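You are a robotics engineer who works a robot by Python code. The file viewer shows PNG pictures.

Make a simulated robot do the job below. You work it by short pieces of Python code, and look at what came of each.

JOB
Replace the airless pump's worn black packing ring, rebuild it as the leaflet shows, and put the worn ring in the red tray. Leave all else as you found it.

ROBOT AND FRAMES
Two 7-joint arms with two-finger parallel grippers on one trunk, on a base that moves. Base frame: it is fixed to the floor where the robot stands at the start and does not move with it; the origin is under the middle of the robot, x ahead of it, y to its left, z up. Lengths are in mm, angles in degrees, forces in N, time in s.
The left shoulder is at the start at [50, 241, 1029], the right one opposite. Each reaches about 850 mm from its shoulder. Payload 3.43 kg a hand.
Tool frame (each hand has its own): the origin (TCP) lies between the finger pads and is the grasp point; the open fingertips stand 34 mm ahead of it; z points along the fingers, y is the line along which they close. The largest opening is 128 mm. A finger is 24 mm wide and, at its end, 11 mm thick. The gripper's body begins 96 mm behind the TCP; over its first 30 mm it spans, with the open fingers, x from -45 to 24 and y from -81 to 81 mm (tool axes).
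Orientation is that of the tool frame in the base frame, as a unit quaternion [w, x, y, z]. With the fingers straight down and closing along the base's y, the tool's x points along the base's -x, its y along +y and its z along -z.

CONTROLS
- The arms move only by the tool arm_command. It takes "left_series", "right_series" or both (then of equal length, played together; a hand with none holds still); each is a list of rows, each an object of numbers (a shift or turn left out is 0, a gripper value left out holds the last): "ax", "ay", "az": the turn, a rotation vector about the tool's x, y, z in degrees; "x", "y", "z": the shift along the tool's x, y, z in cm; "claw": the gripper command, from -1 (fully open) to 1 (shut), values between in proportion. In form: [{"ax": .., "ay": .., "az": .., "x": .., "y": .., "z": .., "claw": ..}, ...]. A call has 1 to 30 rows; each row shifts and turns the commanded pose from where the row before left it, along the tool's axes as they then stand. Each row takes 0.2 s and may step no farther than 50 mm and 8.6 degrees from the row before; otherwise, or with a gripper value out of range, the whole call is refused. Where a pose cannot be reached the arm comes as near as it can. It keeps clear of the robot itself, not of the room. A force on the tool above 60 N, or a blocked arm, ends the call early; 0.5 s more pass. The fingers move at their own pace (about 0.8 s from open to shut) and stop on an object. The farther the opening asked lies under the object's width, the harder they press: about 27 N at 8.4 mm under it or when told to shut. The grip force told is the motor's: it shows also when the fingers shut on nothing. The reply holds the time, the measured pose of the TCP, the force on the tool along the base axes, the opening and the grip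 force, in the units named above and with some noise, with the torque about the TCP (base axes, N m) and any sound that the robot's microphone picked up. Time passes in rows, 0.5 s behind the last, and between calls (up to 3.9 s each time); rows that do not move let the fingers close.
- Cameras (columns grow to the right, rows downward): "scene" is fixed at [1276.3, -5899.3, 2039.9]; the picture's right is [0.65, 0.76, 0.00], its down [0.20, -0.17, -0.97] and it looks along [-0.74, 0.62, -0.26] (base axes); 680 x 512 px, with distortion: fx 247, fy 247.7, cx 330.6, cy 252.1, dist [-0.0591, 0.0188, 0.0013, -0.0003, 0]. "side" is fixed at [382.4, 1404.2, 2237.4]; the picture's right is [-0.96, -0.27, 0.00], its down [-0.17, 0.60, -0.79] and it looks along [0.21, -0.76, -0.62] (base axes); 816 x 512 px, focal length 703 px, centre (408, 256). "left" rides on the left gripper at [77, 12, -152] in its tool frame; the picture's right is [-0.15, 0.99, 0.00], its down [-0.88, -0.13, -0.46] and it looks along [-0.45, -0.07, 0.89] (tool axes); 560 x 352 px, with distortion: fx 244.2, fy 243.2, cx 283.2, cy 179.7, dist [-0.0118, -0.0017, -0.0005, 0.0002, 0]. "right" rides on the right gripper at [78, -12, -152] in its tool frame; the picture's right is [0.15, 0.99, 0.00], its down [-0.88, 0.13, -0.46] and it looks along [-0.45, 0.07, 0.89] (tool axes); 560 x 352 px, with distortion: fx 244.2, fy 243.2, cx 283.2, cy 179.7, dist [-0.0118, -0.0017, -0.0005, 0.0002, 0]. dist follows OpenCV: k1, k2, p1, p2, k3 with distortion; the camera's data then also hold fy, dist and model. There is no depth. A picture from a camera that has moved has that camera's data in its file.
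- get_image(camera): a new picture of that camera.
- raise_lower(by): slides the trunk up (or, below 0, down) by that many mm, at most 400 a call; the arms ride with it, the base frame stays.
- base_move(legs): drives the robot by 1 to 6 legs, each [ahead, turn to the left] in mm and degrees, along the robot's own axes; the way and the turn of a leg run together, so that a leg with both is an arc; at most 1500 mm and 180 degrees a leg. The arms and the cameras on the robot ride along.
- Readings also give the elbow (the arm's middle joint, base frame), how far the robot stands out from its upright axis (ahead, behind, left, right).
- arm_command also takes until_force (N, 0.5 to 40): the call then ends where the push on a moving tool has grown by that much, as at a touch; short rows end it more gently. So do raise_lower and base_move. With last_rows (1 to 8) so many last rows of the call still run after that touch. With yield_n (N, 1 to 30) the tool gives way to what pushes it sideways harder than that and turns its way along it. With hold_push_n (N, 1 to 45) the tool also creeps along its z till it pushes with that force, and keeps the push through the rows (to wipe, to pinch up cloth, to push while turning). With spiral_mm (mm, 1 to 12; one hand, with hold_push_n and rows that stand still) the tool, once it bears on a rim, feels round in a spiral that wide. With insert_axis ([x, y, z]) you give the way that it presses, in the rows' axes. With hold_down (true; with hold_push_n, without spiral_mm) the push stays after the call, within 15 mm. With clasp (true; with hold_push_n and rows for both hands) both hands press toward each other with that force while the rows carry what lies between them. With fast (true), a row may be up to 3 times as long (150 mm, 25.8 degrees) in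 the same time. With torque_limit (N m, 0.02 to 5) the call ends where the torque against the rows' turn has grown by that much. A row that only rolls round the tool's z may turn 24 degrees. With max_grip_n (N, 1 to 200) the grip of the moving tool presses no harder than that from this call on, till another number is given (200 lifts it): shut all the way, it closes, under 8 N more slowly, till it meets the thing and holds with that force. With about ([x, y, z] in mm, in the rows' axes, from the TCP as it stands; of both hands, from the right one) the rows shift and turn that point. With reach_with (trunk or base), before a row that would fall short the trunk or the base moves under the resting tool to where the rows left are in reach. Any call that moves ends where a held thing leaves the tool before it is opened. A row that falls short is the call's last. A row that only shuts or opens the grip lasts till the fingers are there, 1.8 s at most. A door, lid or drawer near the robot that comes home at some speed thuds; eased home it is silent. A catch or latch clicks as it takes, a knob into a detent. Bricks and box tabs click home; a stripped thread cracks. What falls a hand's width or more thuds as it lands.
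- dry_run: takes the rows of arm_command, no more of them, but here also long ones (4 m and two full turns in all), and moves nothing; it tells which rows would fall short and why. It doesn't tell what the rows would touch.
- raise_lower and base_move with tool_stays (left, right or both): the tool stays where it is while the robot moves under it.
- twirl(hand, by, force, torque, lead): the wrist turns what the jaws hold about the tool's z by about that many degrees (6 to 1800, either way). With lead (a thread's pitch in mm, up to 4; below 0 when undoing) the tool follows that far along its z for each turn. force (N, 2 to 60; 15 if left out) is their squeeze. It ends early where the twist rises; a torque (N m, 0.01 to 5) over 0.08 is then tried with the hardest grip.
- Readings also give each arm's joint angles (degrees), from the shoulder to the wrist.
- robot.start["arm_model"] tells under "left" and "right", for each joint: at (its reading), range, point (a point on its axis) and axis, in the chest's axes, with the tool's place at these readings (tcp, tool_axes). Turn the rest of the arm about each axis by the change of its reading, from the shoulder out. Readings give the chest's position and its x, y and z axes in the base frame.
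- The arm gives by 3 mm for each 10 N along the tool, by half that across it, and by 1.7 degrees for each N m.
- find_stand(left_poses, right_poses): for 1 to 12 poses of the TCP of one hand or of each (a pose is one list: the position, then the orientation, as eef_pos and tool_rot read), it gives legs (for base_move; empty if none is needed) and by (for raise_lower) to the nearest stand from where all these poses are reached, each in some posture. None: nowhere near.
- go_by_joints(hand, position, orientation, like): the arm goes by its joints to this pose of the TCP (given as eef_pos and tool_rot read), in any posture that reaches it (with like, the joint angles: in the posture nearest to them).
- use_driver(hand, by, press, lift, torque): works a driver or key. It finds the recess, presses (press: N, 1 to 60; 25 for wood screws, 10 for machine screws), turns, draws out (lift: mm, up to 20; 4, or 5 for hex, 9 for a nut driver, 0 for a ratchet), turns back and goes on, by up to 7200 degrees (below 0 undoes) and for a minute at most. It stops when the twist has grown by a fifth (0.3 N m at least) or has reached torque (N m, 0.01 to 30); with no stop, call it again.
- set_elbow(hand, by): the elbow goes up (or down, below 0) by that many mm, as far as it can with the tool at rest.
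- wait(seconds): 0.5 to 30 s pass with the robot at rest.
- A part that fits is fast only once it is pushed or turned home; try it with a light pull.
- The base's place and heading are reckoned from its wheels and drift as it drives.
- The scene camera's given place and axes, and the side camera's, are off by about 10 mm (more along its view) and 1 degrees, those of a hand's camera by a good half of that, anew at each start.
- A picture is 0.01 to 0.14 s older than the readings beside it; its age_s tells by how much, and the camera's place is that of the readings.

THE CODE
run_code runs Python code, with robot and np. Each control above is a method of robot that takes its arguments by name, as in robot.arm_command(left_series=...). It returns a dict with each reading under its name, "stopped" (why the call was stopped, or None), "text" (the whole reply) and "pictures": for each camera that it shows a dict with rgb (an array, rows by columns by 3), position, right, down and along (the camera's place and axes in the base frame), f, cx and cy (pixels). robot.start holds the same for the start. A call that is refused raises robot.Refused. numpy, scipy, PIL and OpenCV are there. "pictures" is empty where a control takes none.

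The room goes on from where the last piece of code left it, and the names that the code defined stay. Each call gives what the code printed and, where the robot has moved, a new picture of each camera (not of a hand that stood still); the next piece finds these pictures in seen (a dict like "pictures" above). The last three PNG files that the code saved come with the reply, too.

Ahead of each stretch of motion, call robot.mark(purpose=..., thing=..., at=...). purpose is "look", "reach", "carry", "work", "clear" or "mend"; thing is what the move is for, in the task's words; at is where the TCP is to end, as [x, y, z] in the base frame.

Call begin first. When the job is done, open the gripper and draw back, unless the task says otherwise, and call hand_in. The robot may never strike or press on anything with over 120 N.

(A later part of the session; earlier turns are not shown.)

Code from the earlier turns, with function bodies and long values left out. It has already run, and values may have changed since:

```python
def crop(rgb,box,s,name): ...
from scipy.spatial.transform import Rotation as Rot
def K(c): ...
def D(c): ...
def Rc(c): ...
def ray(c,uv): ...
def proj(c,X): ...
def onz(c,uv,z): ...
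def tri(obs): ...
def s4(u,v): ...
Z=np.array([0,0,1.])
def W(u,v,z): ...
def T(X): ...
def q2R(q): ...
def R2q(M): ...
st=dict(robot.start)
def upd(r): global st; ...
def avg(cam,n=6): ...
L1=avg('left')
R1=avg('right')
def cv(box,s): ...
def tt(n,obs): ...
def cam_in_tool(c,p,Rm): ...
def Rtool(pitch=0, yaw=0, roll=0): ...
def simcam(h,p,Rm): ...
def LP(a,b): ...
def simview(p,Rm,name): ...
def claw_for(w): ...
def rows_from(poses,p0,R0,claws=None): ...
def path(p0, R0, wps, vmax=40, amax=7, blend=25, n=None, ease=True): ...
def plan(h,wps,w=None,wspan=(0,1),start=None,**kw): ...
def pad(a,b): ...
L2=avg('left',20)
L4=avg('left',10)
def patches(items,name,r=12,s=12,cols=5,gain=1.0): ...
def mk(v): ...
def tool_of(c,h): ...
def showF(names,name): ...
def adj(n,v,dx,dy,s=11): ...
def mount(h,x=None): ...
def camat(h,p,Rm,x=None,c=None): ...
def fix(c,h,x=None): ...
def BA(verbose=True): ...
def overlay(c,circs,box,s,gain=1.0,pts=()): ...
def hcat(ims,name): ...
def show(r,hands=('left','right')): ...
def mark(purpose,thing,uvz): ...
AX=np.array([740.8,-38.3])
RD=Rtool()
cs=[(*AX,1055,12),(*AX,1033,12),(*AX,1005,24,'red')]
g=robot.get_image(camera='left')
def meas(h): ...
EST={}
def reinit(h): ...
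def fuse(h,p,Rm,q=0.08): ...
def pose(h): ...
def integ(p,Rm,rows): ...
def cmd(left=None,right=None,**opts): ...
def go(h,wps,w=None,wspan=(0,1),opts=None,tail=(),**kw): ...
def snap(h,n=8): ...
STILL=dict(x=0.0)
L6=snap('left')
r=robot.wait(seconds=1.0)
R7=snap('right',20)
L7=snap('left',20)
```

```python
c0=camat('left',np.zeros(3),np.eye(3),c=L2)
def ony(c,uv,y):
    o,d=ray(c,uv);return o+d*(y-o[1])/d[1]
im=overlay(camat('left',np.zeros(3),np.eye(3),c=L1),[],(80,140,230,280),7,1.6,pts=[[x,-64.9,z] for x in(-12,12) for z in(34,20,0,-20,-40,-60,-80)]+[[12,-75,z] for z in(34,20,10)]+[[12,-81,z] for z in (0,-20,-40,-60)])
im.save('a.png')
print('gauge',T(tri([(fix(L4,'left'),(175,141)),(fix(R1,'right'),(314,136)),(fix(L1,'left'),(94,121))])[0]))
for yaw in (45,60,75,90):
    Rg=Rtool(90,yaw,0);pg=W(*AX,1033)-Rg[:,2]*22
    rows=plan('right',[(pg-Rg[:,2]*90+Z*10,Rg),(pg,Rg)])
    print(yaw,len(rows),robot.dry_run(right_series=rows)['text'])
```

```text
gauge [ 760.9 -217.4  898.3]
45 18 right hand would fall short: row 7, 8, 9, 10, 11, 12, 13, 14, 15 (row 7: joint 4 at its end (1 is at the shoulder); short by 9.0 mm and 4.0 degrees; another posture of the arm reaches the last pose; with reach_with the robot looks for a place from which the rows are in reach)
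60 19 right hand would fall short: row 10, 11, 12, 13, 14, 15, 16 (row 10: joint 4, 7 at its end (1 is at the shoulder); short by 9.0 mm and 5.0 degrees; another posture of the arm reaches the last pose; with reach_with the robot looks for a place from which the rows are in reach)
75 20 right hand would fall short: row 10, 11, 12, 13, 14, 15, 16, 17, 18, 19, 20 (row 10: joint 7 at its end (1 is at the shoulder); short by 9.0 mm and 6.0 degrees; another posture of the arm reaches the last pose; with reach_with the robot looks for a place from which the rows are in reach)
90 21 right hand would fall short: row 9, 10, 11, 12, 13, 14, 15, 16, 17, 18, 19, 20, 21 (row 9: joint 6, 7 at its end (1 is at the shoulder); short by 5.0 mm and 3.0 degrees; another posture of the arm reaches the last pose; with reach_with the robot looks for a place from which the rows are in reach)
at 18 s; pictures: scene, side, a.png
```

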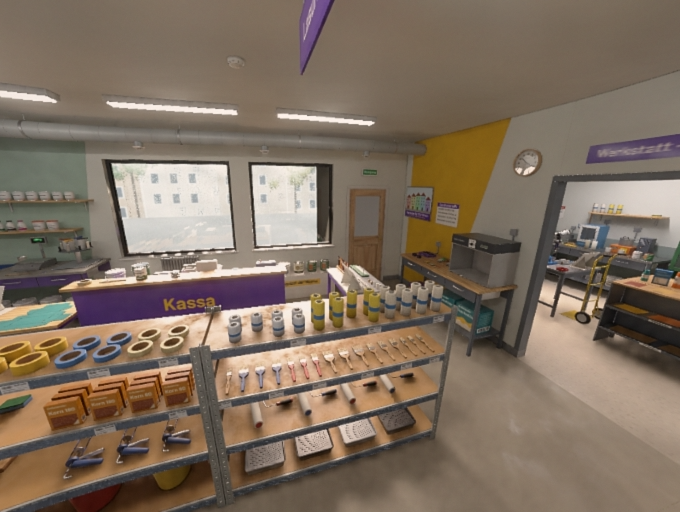

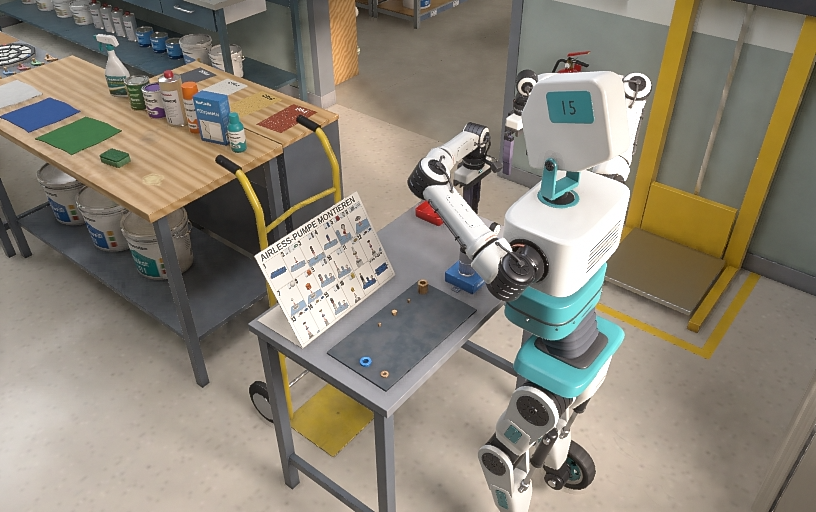

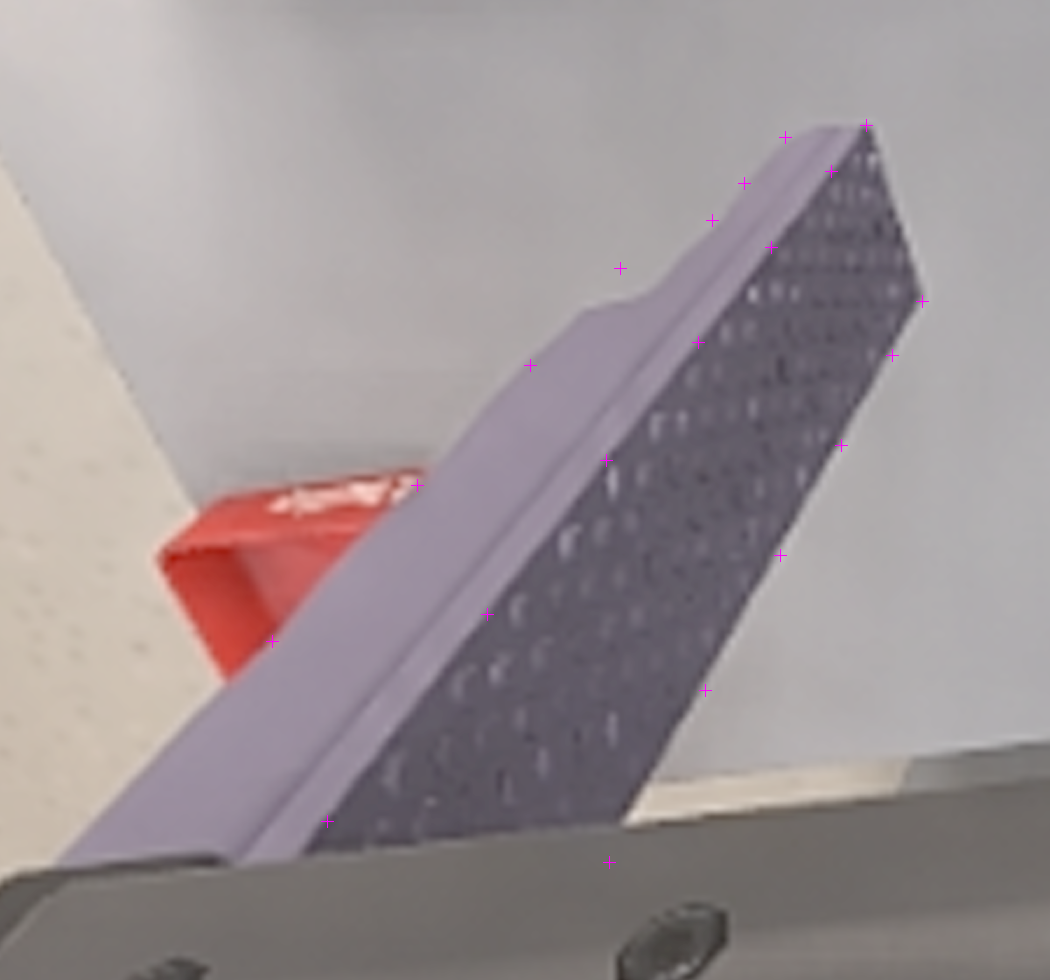

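```python
for yaw in (55,70,80,90,100):
    Rg=Rtool(90,yaw,180);pg=W(*AX,1033)-Rg[:,2]*22
    rows=plan('right',[(pg-Rg[:,2]*70+Z*5,Rg),(pg,Rg)])
    print(yaw,len(rows),np.degrees(Rot.from_matrix(pose('right')[1].T@Rg).as_rotvec()),robot.dry_run(right_series=rows)['text'])
```

```text
55 24 [-94.   49.2  93.9] every row is in reach
70 23 [-83.6  58.8  83.5] every row is in reach
80 22 [-76.4  64.4  76.4] every row is in reach
90 21 [-69.1  69.4  69. ] every row is in reach
100 20 [-61.7  73.8  61.6] right hand would fall short: row 20 (row 20: joint 1, 2 at its end (1 is at the shoulder); short by 9.0 mm and 0.0 degrees; another posture of the arm reaches the last pose; with reach_with the robot looks for a place from which the rows are in reach)
at 18 s; pictures: scene, side
```

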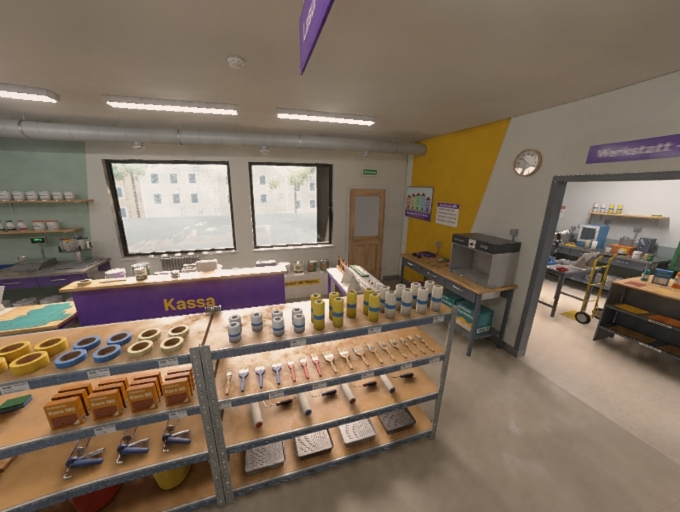

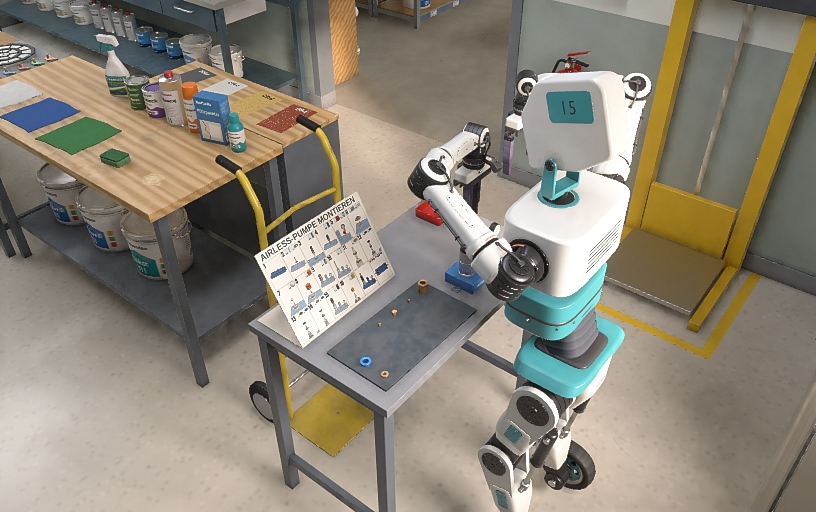

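```python
def handpts(p,Rm,w):
    pts=[[x,s*(w/2+t),z] for x in(-12,12) for s in(-1,1) for t in(0,17) for z in np.linspace(34,-96,8)]
    pts+=[[x,y,z] for x in(-45,-10,24) for y in np.linspace(-81,81,7) for z in(-96,-126,-170)]
    pts+=[[x,y,z] for x in(50,100) for y in(-35,0,35) for z in(-135,-175)]
    pts+=[[50*np.cos(a),50*np.sin(a),z] for a in np.linspace(0,6.28,8) for z in(-200,-240,-280)]
    return p+np.array(pts)@Rm.T
from scipy.spatial.distance import cdist
RG=Rtool(90,65,180);zr=RG[:,2]
pre=W(*AX,1034)-zr*85
ps=path(*pose('right'),[(pre,RG)])
lp=handpts(*pose('left'),23)
print([int(cdist(handpts(p,Rm,60),lp).min()) for p,Rm in ps],[int(handpts(p,Rm,60)[:,2].min()) for p,Rm in ps])
mark('reach','piston rod, to hold it while the cap is pulled',T(pre))
r=go('right',[(pre,RG)],w=44)
print(T(r['right_elbow']))
R8=snap('right');L8=snap('left')
cs=[(*AX,1070,12),(*AX,1048,12),(*AX,1005,24,'red'),(*AX,927,24,'red'),(*AX,1005,8,'cyan'),(*AX,1048,8,'cyan')]
hcat([overlay(R8,cs,(200,40,360,240),6,1.5)],'a.png')
```

```text
[74, 72, 72, 75, 76, 79, 77, 75, 73, 74, 72, 67, 62, 57, 53, 50, 45, 41, 36, 32, 31] [1120, 1111, 1101, 1092, 1083, 1075, 1068, 1061, 1054, 1049, 1044, 1040, 1036, 1033, 1030, 1021, 1011, 1003, 996, 991, 988]
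t 22.9 stopped: None
right T [ 705.3 -115.1 1034.3] rv [-87.4  55.4  87.3] F [-0.1  0.5  0.6] tq(x100) [-0.9 -0.4  1. ] w 44.2 gf 0.0 J [-36.2, 65.2, 9.2, 125.6, -19.8, 37.6, -107.6]
   right joints allow a turn about the tool's z of : [310.0, -100.0]
[ 339.2 -452.2 1099.3]
at 23 s; pictures: scene, right, side, a.png
```

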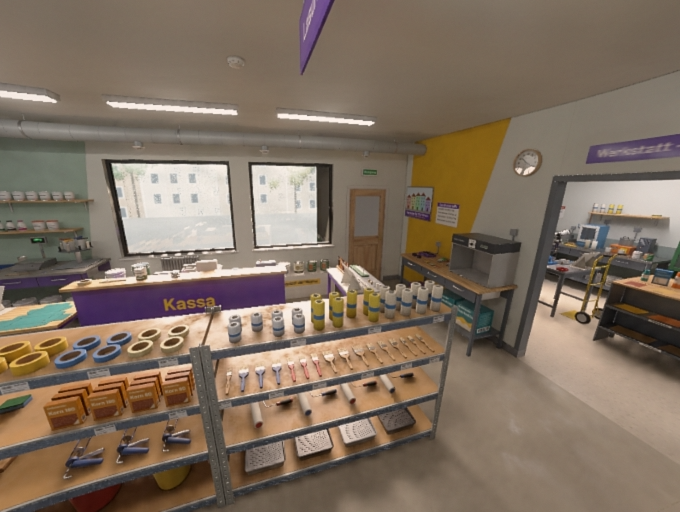

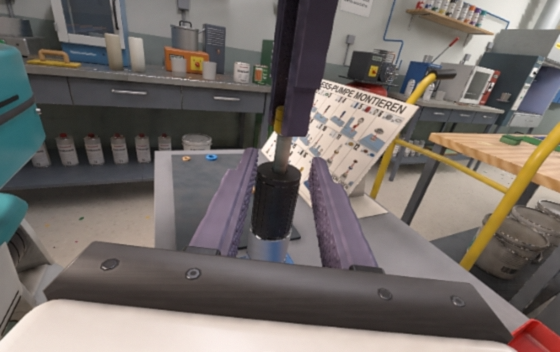

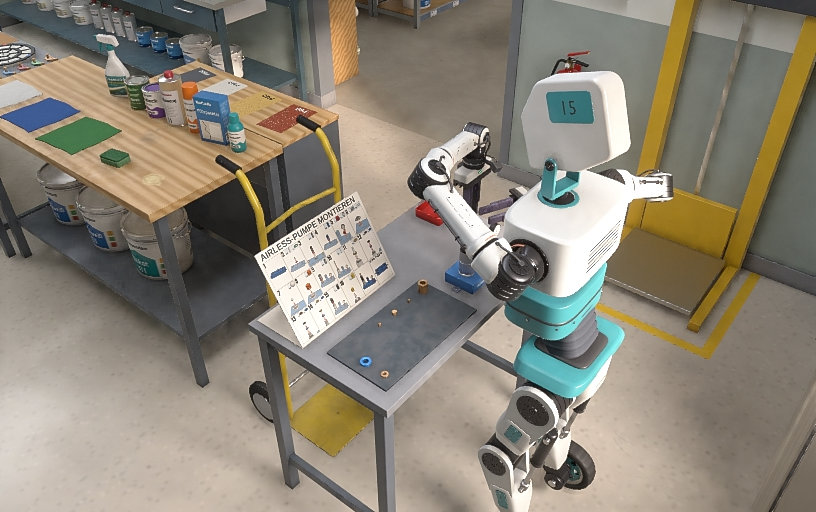

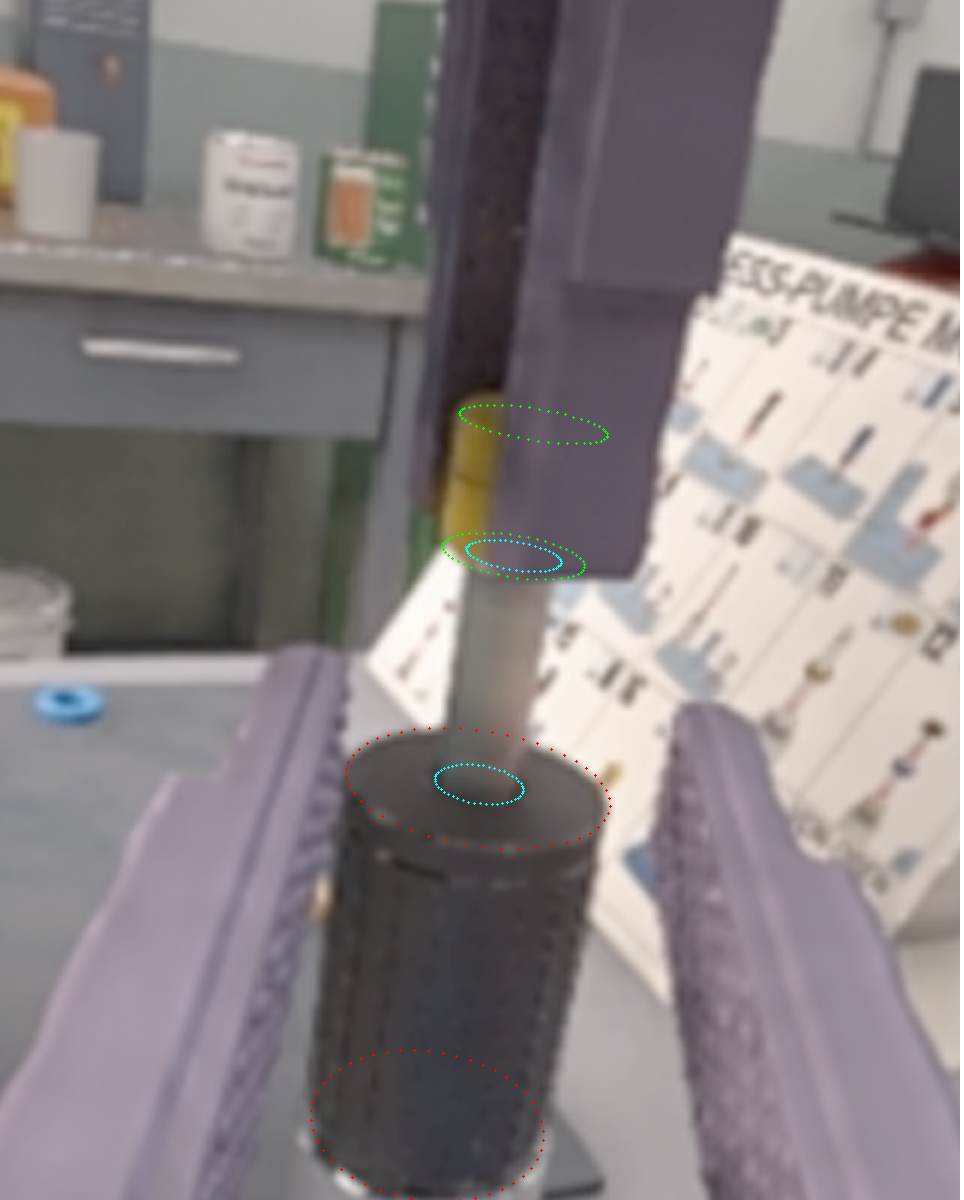

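```python
pg=W(*AX,1033.3)-zr*20
mark('reach','piston rod, to hold it while the cap is pulled',T(pg))
r=go('right',[(pg,RG)],w=30,vmax=22)
R9=snap('right')
r=cmd(right=[dict(claw=1.0),STILL,STILL,STILL])
R10=snap('right');L10=snap('left')
cs=[(*AX,1070,12),(*AX,1048,12),(*AX,1005,24,'red')]
hcat([overlay(R9,cs,(230,90,340,240),6,1.5),overlay(R10,cs,(230,90,340,240),6,1.5)],'a.png')
```

```text
t 24.4 stopped: None
right T [ 732.4  -57.  1032.8] rv [-87.1  55.7  87. ] F [ 0.9 -0.5 -0.8] tq(x100) [-2.1  2.4  2. ] w 29.8 gf 0.0 J [-10.0, 63.9, -17.0, 126.1, -26.7, 26.7, -101.6]
   right joints allow a turn about the tool's z of : [330.0, -100.0]
t 25.7 stopped: None
right T [ 732.5  -56.9 1032.7] rv [-87.1  55.8  86.9] F [-1.9  0.7  0.5] tq(x100) [ 1.7 -1.5  5. ] w 15.4 gf 27.2 J [-9.9, 63.9, -17.1, 126.0, -26.7, 26.8, -101.6]
   left_mean force : [0.67, -0.83, -2.21]
   right_mean force : [-0.75, 0.85, 0.06]
   right joints allow a turn about the tool's z of : [330.0, -100.0]
at 26 s; pictures: scene, right, side, a.png
```

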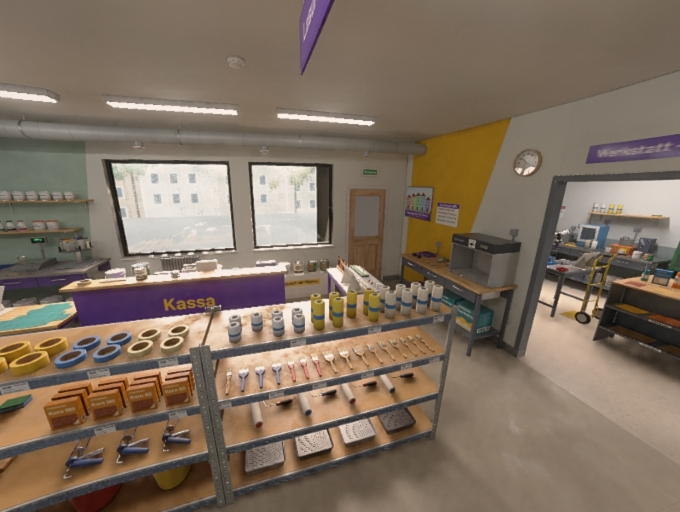

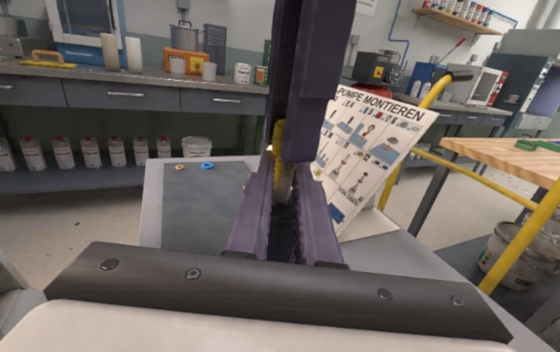

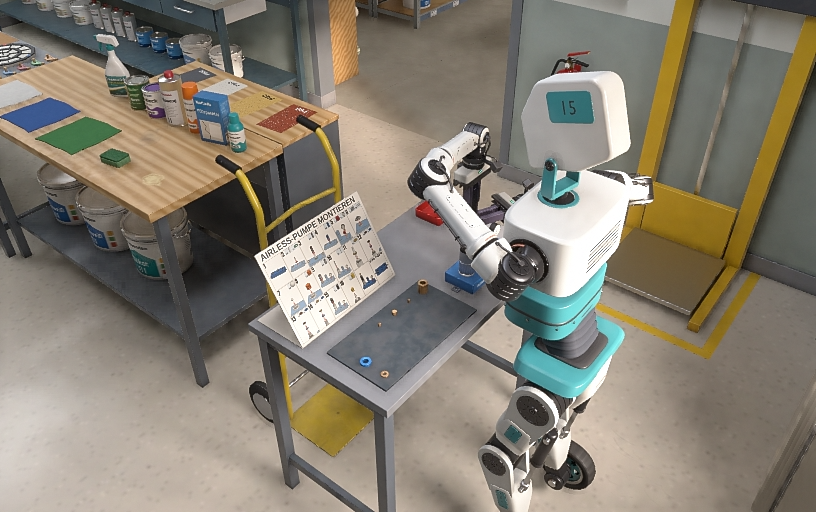

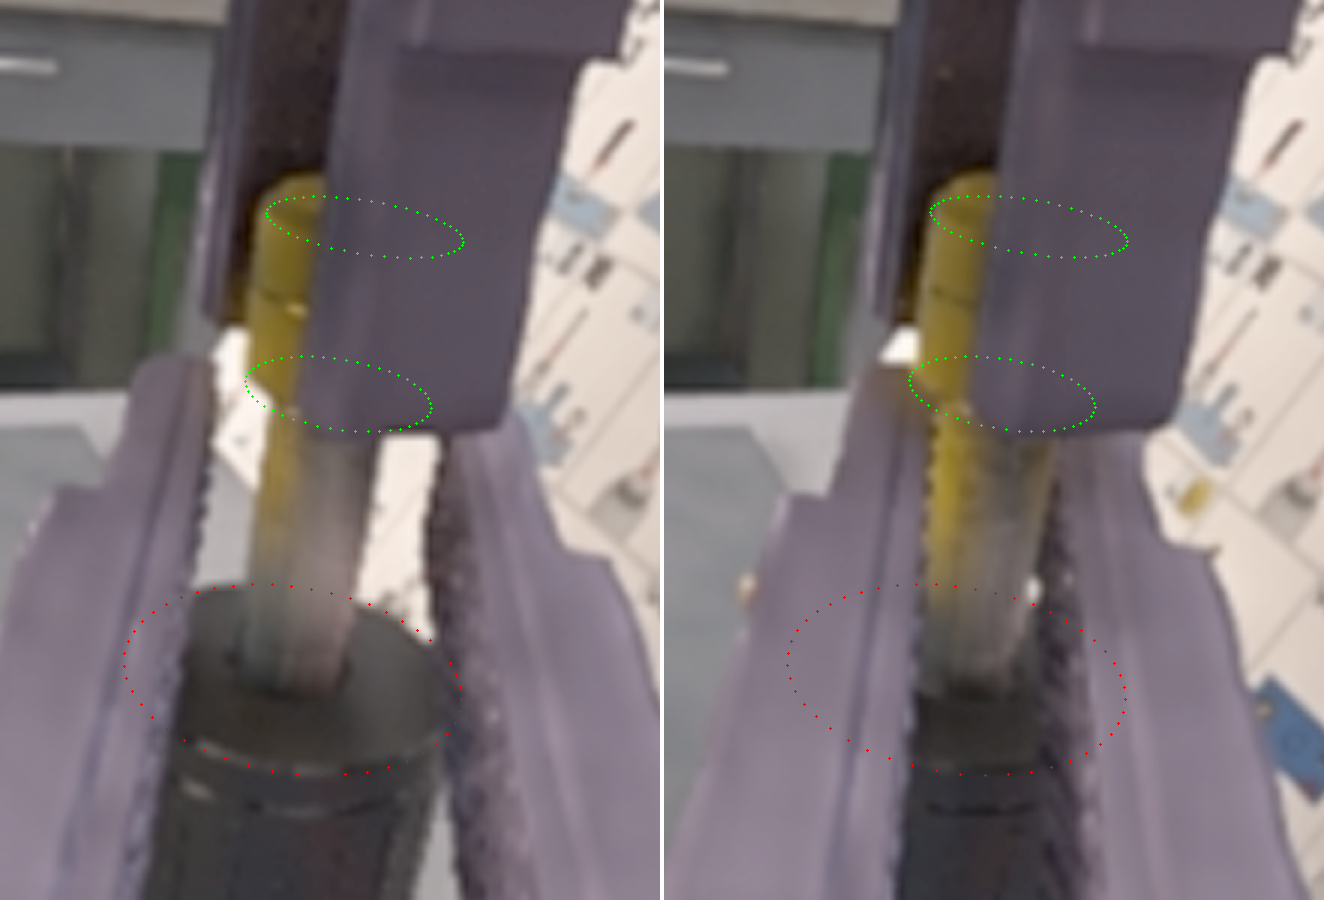

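```python
mark('work','yellow cap of the pump',(*AX,1110))
r=cmd(left=[dict(z=-0.15)]*10+[dict(z=-0.3)]*4,until_force=22)
print(r['right_wrist_force'],r['right_grip_width'],[l for l in r['text'].split('\n') if 'sound' in l or 'heard' in l])
R11=snap('right');L11=snap('left')
hcat([overlay(R11,[],(230,60,340,220),6,1.5),overlay(L11,[],(240,90,330,220),7,1.8)],'a.png')
```

```text
t 28.8 stopped: None
left T [ 740.3  -38.2 1112.4] rv [-0.  -0.3 -0.1] F [ 0.2 -0.  -1.1] tq(x100) [ 2.4  2.1 -1. ] w 22.9 gf 27.2 J [118.6, -6.5, -98.1, 76.8, -59.9, 86.2, -99.4]
   left joints allow a turn about the tool's z of : [70.0, -160.0]
   heard : pop
[0.3, 0.6, -2.5] 15.4 ['heard: pop']
at 29 s; pictures: scene, right, left, side, a.png
```

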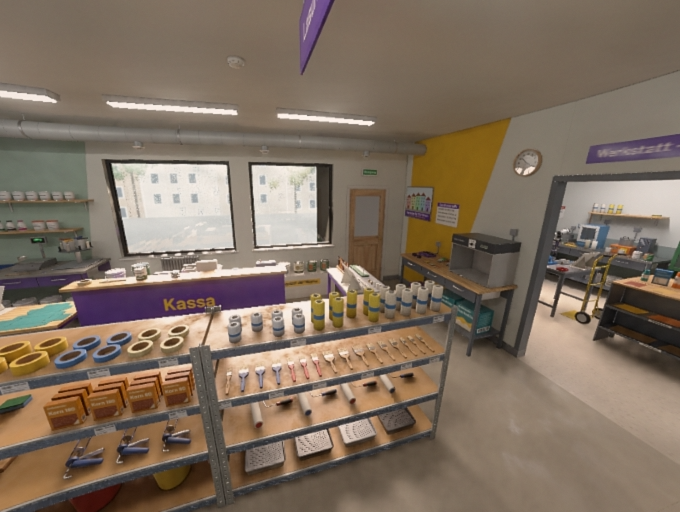

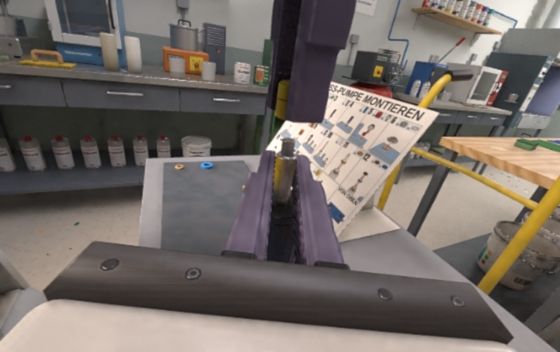

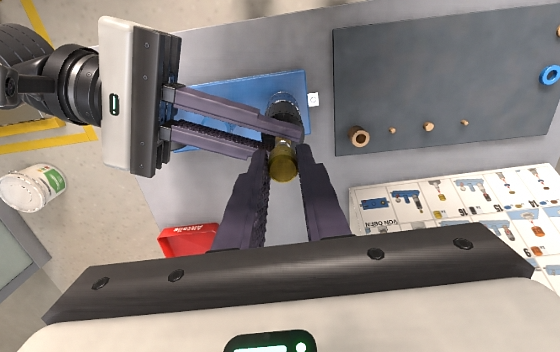

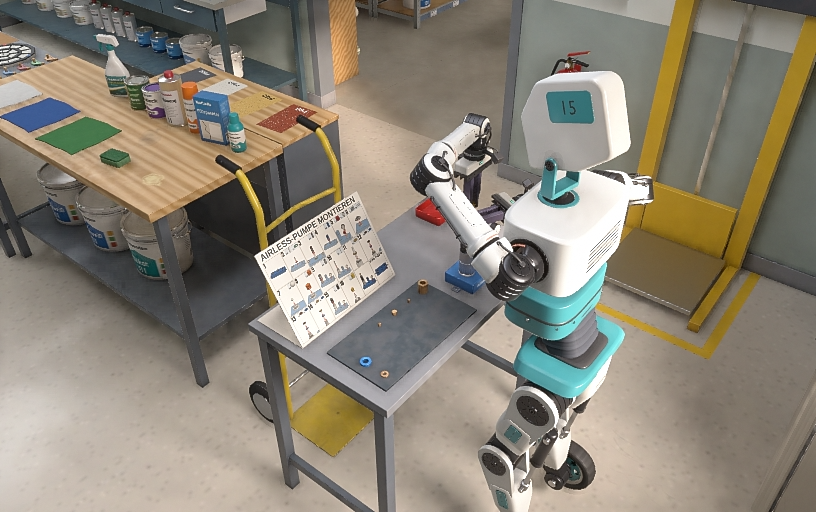

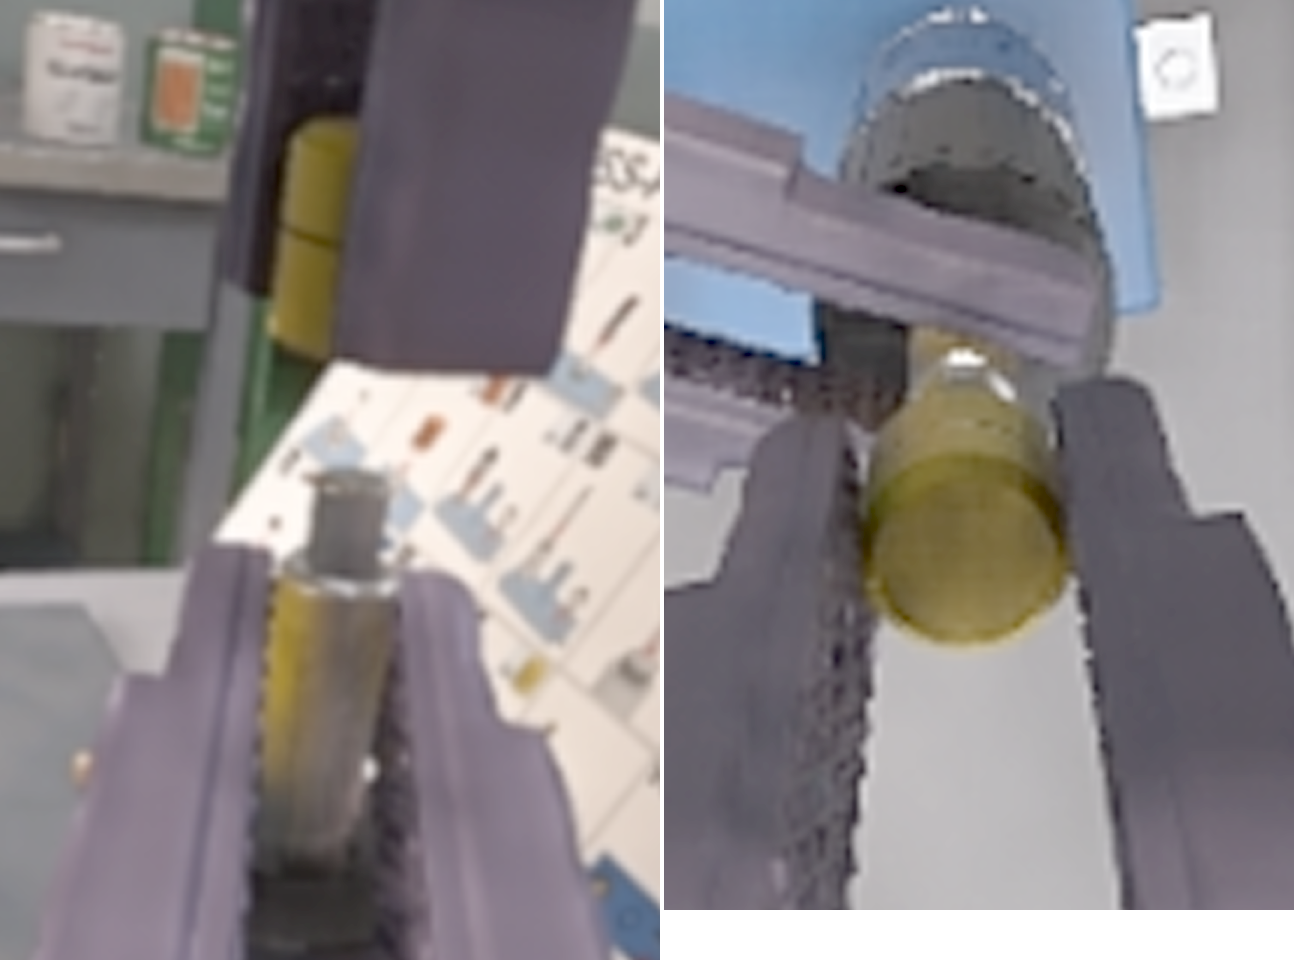

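```python
p,Rm=pose('right')
mark('carry','piston rod back down to its seat',T(p-Z*15))
rows=rows_from([(p-Z*d,Rm) for d in (3,7,10.5,12.5,14,15,16,17)],p,Rm)
r=cmd(right=rows+[STILL,STILL],until_force=6)
R12=snap('right')
hcat([overlay(R12,[(*AX,1005,24,'red'),(*AX,1033,8),(*AX,1044,5)],(230,100,340,220),7,1.5)],'a.png')
```

```text
t 31.0 stopped: None
right T [ 732.5  -56.4 1016.8] rv [-87.1  55.8  86.9] F [-0.2  0.1  3.3] tq(x100) [-6.4  4.9  0. ] w 15.4 gf 26.4 J [-10.3, 61.9, -18.2, 124.1, -27.8, 28.0, -103.1]
   left_mean force : [-0.01, 0.06, -0.27]
   right_mean force : [-0.48, -0.24, 2.89]
   right joints allow a turn about the tool's z of : [330.0, -100.0]
at 31 s; pictures: scene, right, side, a.png
```

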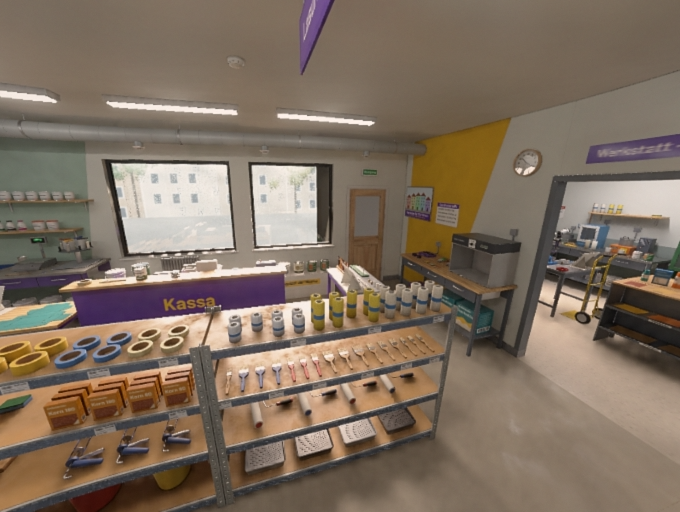

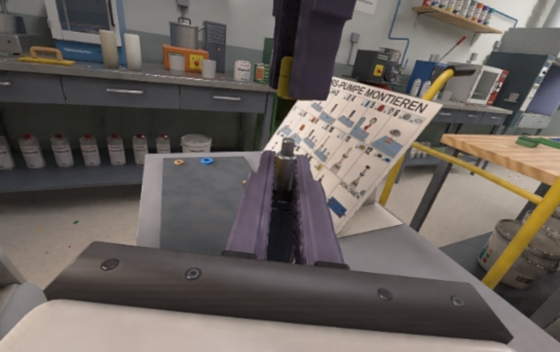

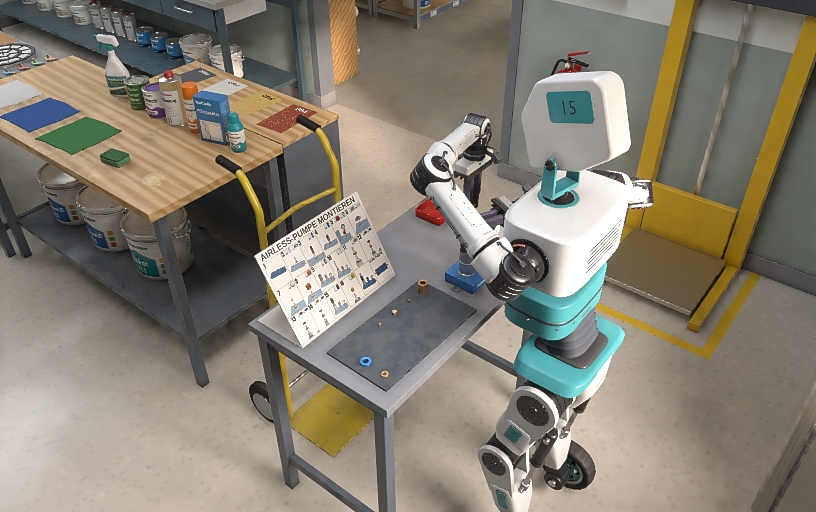

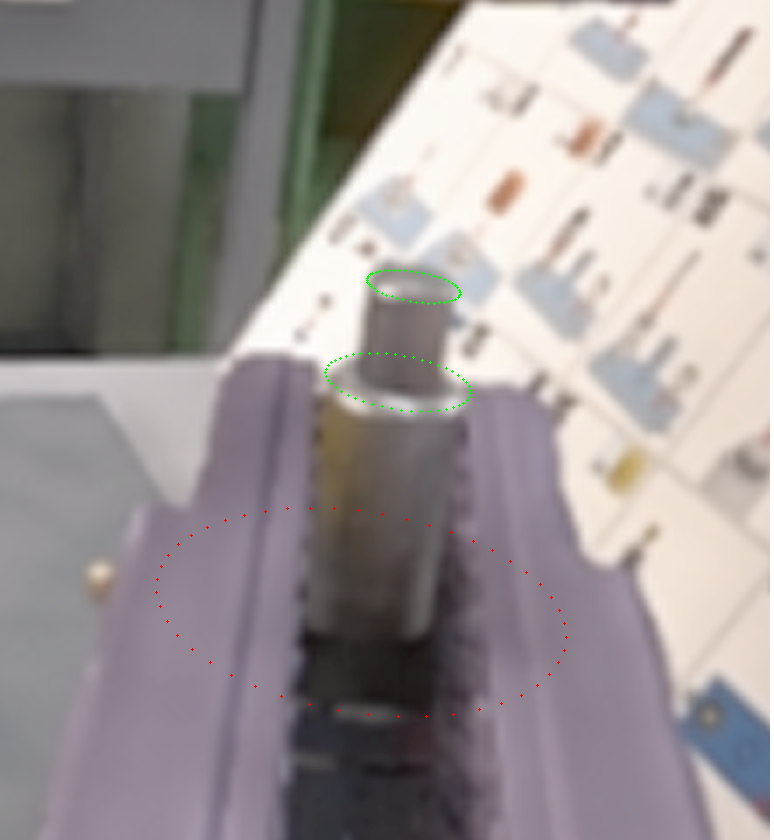

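```python
CAPXY=np.array([745.,205.])
mark('carry','yellow cap to the mat',(*CAPXY,862))
lrows=plan('left',[(W(742,70,1100),RD),(W(*CAPXY,930),RD),(W(*CAPXY,862),RD)],vmax=42)
p,Rm=pose('right');obs=W(*AX,1003)-zr*115
rr=[dict(claw=claw_for(100)),STILL]+plan('right',[(p-zr*50+Z*1,Rm),(obs,RG)],vmax=22)
lrows,rr=pad(lrows,rr)
print(len(lrows),robot.dry_run(left_series=lrows,right_series=rr)['text'])
r=cmd(left=lrows,right=rr)
L13=snap('left');R13=snap('right')
```

```text
11 every row is in reach
t 34.5 stopped: None
left T [745.3 204.5 861.4] rv [0.1 0.1 0.2] F [-0.9  0.1  0.1] tq(x100) [ 5.2 -2.1  1. ] w 22.9 gf 27.0 J [98.5, 31.7, -122.7, 111.3, -93.3, 60.9, -101.7]
right T [ 690.8 -141.8 1002.5] rv [-87.3  55.5  87.4] F [ 0.1 -0.5  0.1] tq(x100) [ 2.2 -0.1  2. ] w 100.4 gf 0.1 J [-41.8, 62.0, 12.0, 120.3, -19.9, 45.3, -112.1]
   left joints allow a turn about the tool's z of : [70.0, -270.0]
   right joints allow a turn about the tool's z of : [320.0, -100.0]
at 34 s; pictures: scene, right, left, side
```

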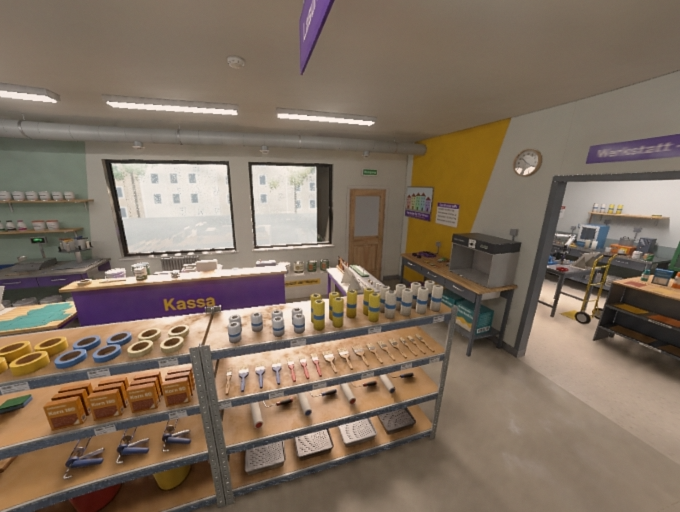

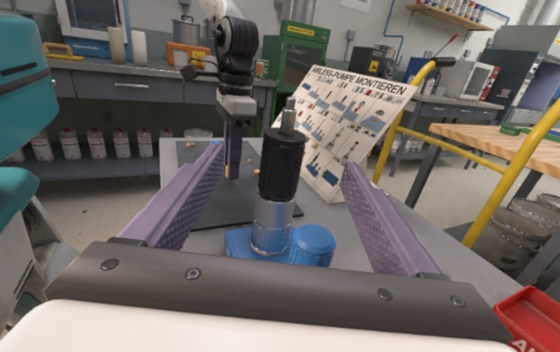

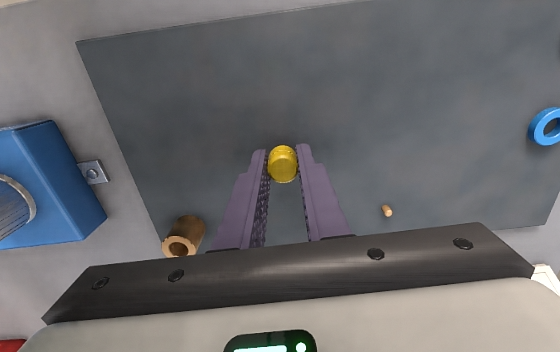

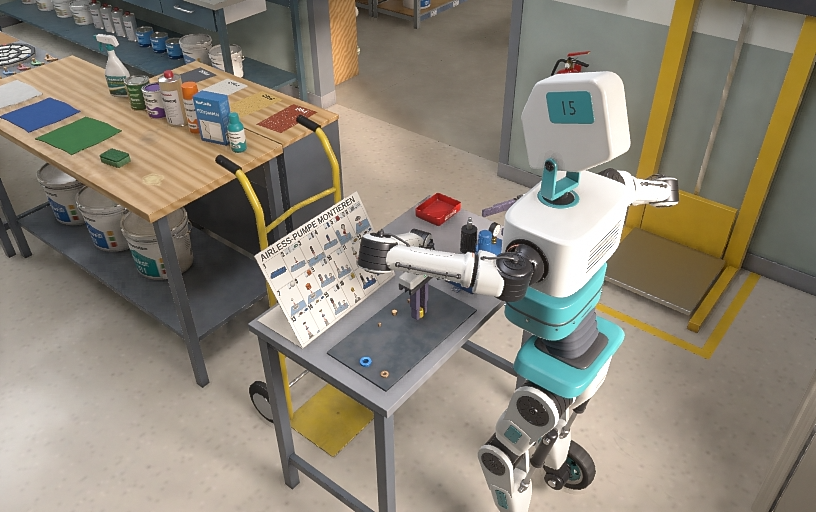

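```python
mark('carry','yellow cap to the mat',(*CAPXY,843))
r=cmd(left=[dict(z=0.5),dict(z=0.4)]+[dict(z=0.18)]*10,until_force=3)
print(T(r['left_eef_pos']))
L14=snap('left')
```

```text
t 36.6 stopped: stopped in row 8 (left hand): the force on the tool changed by as much as was asked; the commanded pose now lies on the row's line, as far along as the tool got
left T [745.6 202.2 844.1] rv [0.2 0.1 0.2] F [0.7 0.4 1.1] tq(x100) [-0.8  1.8 -3. ] w 22.9 gf 26.9 J [96.4, 30.9, -123.5, 109.9, -95.2, 59.6, -101.2]
   left joints allow a turn about the tool's z of : [70.0, -270.0]
   stopped in row 8 (left hand) : the force on the tool changed by as much as was asked; the commanded pose now lies on the row's line, as far along as the tool got
[744.8 201.4 843.2]
at 37 s; pictures: scene, right, left, side
```

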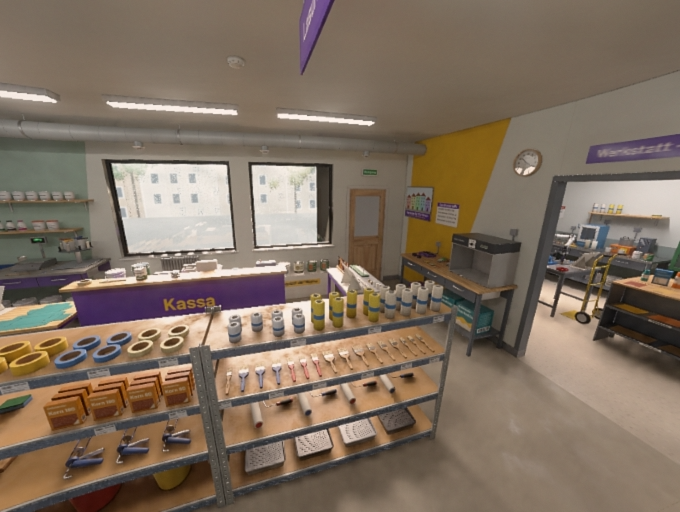

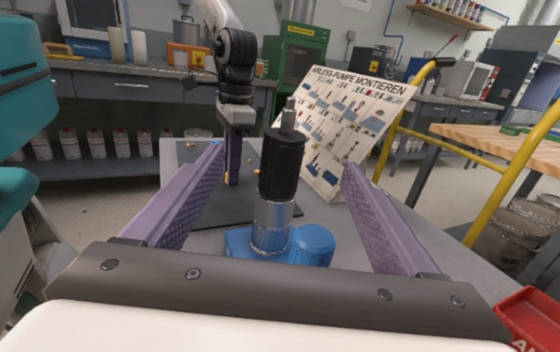

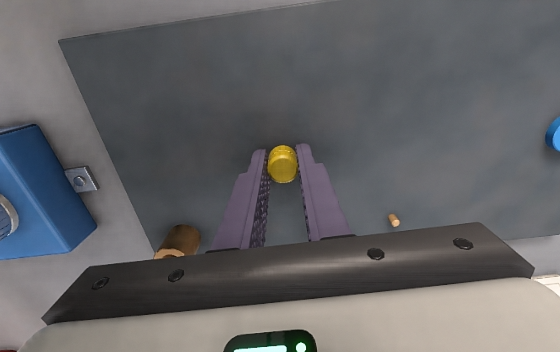

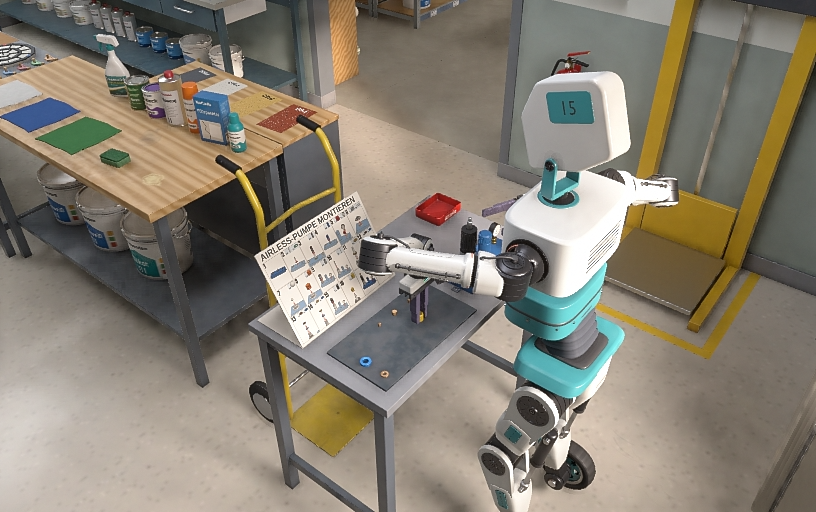

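```python
EST['left'][0]=W(745.4,203.6,844.1);EST['left'][2]=0.2
CAPP=pose('left');MAT=807.0
mark('clear','yellow cap',(*CAPXY,890))
r=cmd(left=[dict(claw=claw_for(44))])
p,Rm=pose('left')
mark('reach','black packing nut',(*AX,997))
r=go('left',[(p+Z*60,Rm),(W(742,120,1040),RD),(W(741,40,1108),RD),(W(*AX,1108),RD),(W(*AX,1060),RD)],w=68,wspan=(0.3,1),vmax=42,blend=20)
L15=snap('left');R15=snap('right')
cs=[(*AX,1044,5),(*AX,1033,8),(*AX,1005,24,'red'),(*AX,927,24,'red')]
hcat([overlay(L15,cs,(230,90,340,220),7,1.6),overlay(R15,cs,(230,80,340,220),6.5,1.6)],'a.png')
```

```text
t 37.1 stopped: None
left T [745.5 203.  844.1] rv [0.2 0.1 0.2] F [-0.2 -0.4 -0.2] tq(x100) [-0.9 -0.4 -3. ] w 44.1 gf 0.1 J [96.4, 30.9, -123.5, 109.9, -95.2, 59.6, -101.2]
   left_mean force : [0.31, -0.28, -0.19]
   right_mean force : [-0.19, -0.04, 0.05]
   left joints allow a turn about the tool's z of : [70.0, -270.0]
t 40.1 stopped: None
left T [ 741.2  -37.6 1060. ] rv [ 0.1 -0.   0.1] F [-0.4  0.1  0. ] tq(x100) [-0.5 -1.3  4. ] w 68.0 gf 0.0 J [114.1, -6.3, -101.6, 80.3, -63.6, 80.9, -97.9]
   left joints allow a turn about the tool's z of : [80.0, -150.0]
at 40 s; pictures: scene, left, side, a.png
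```

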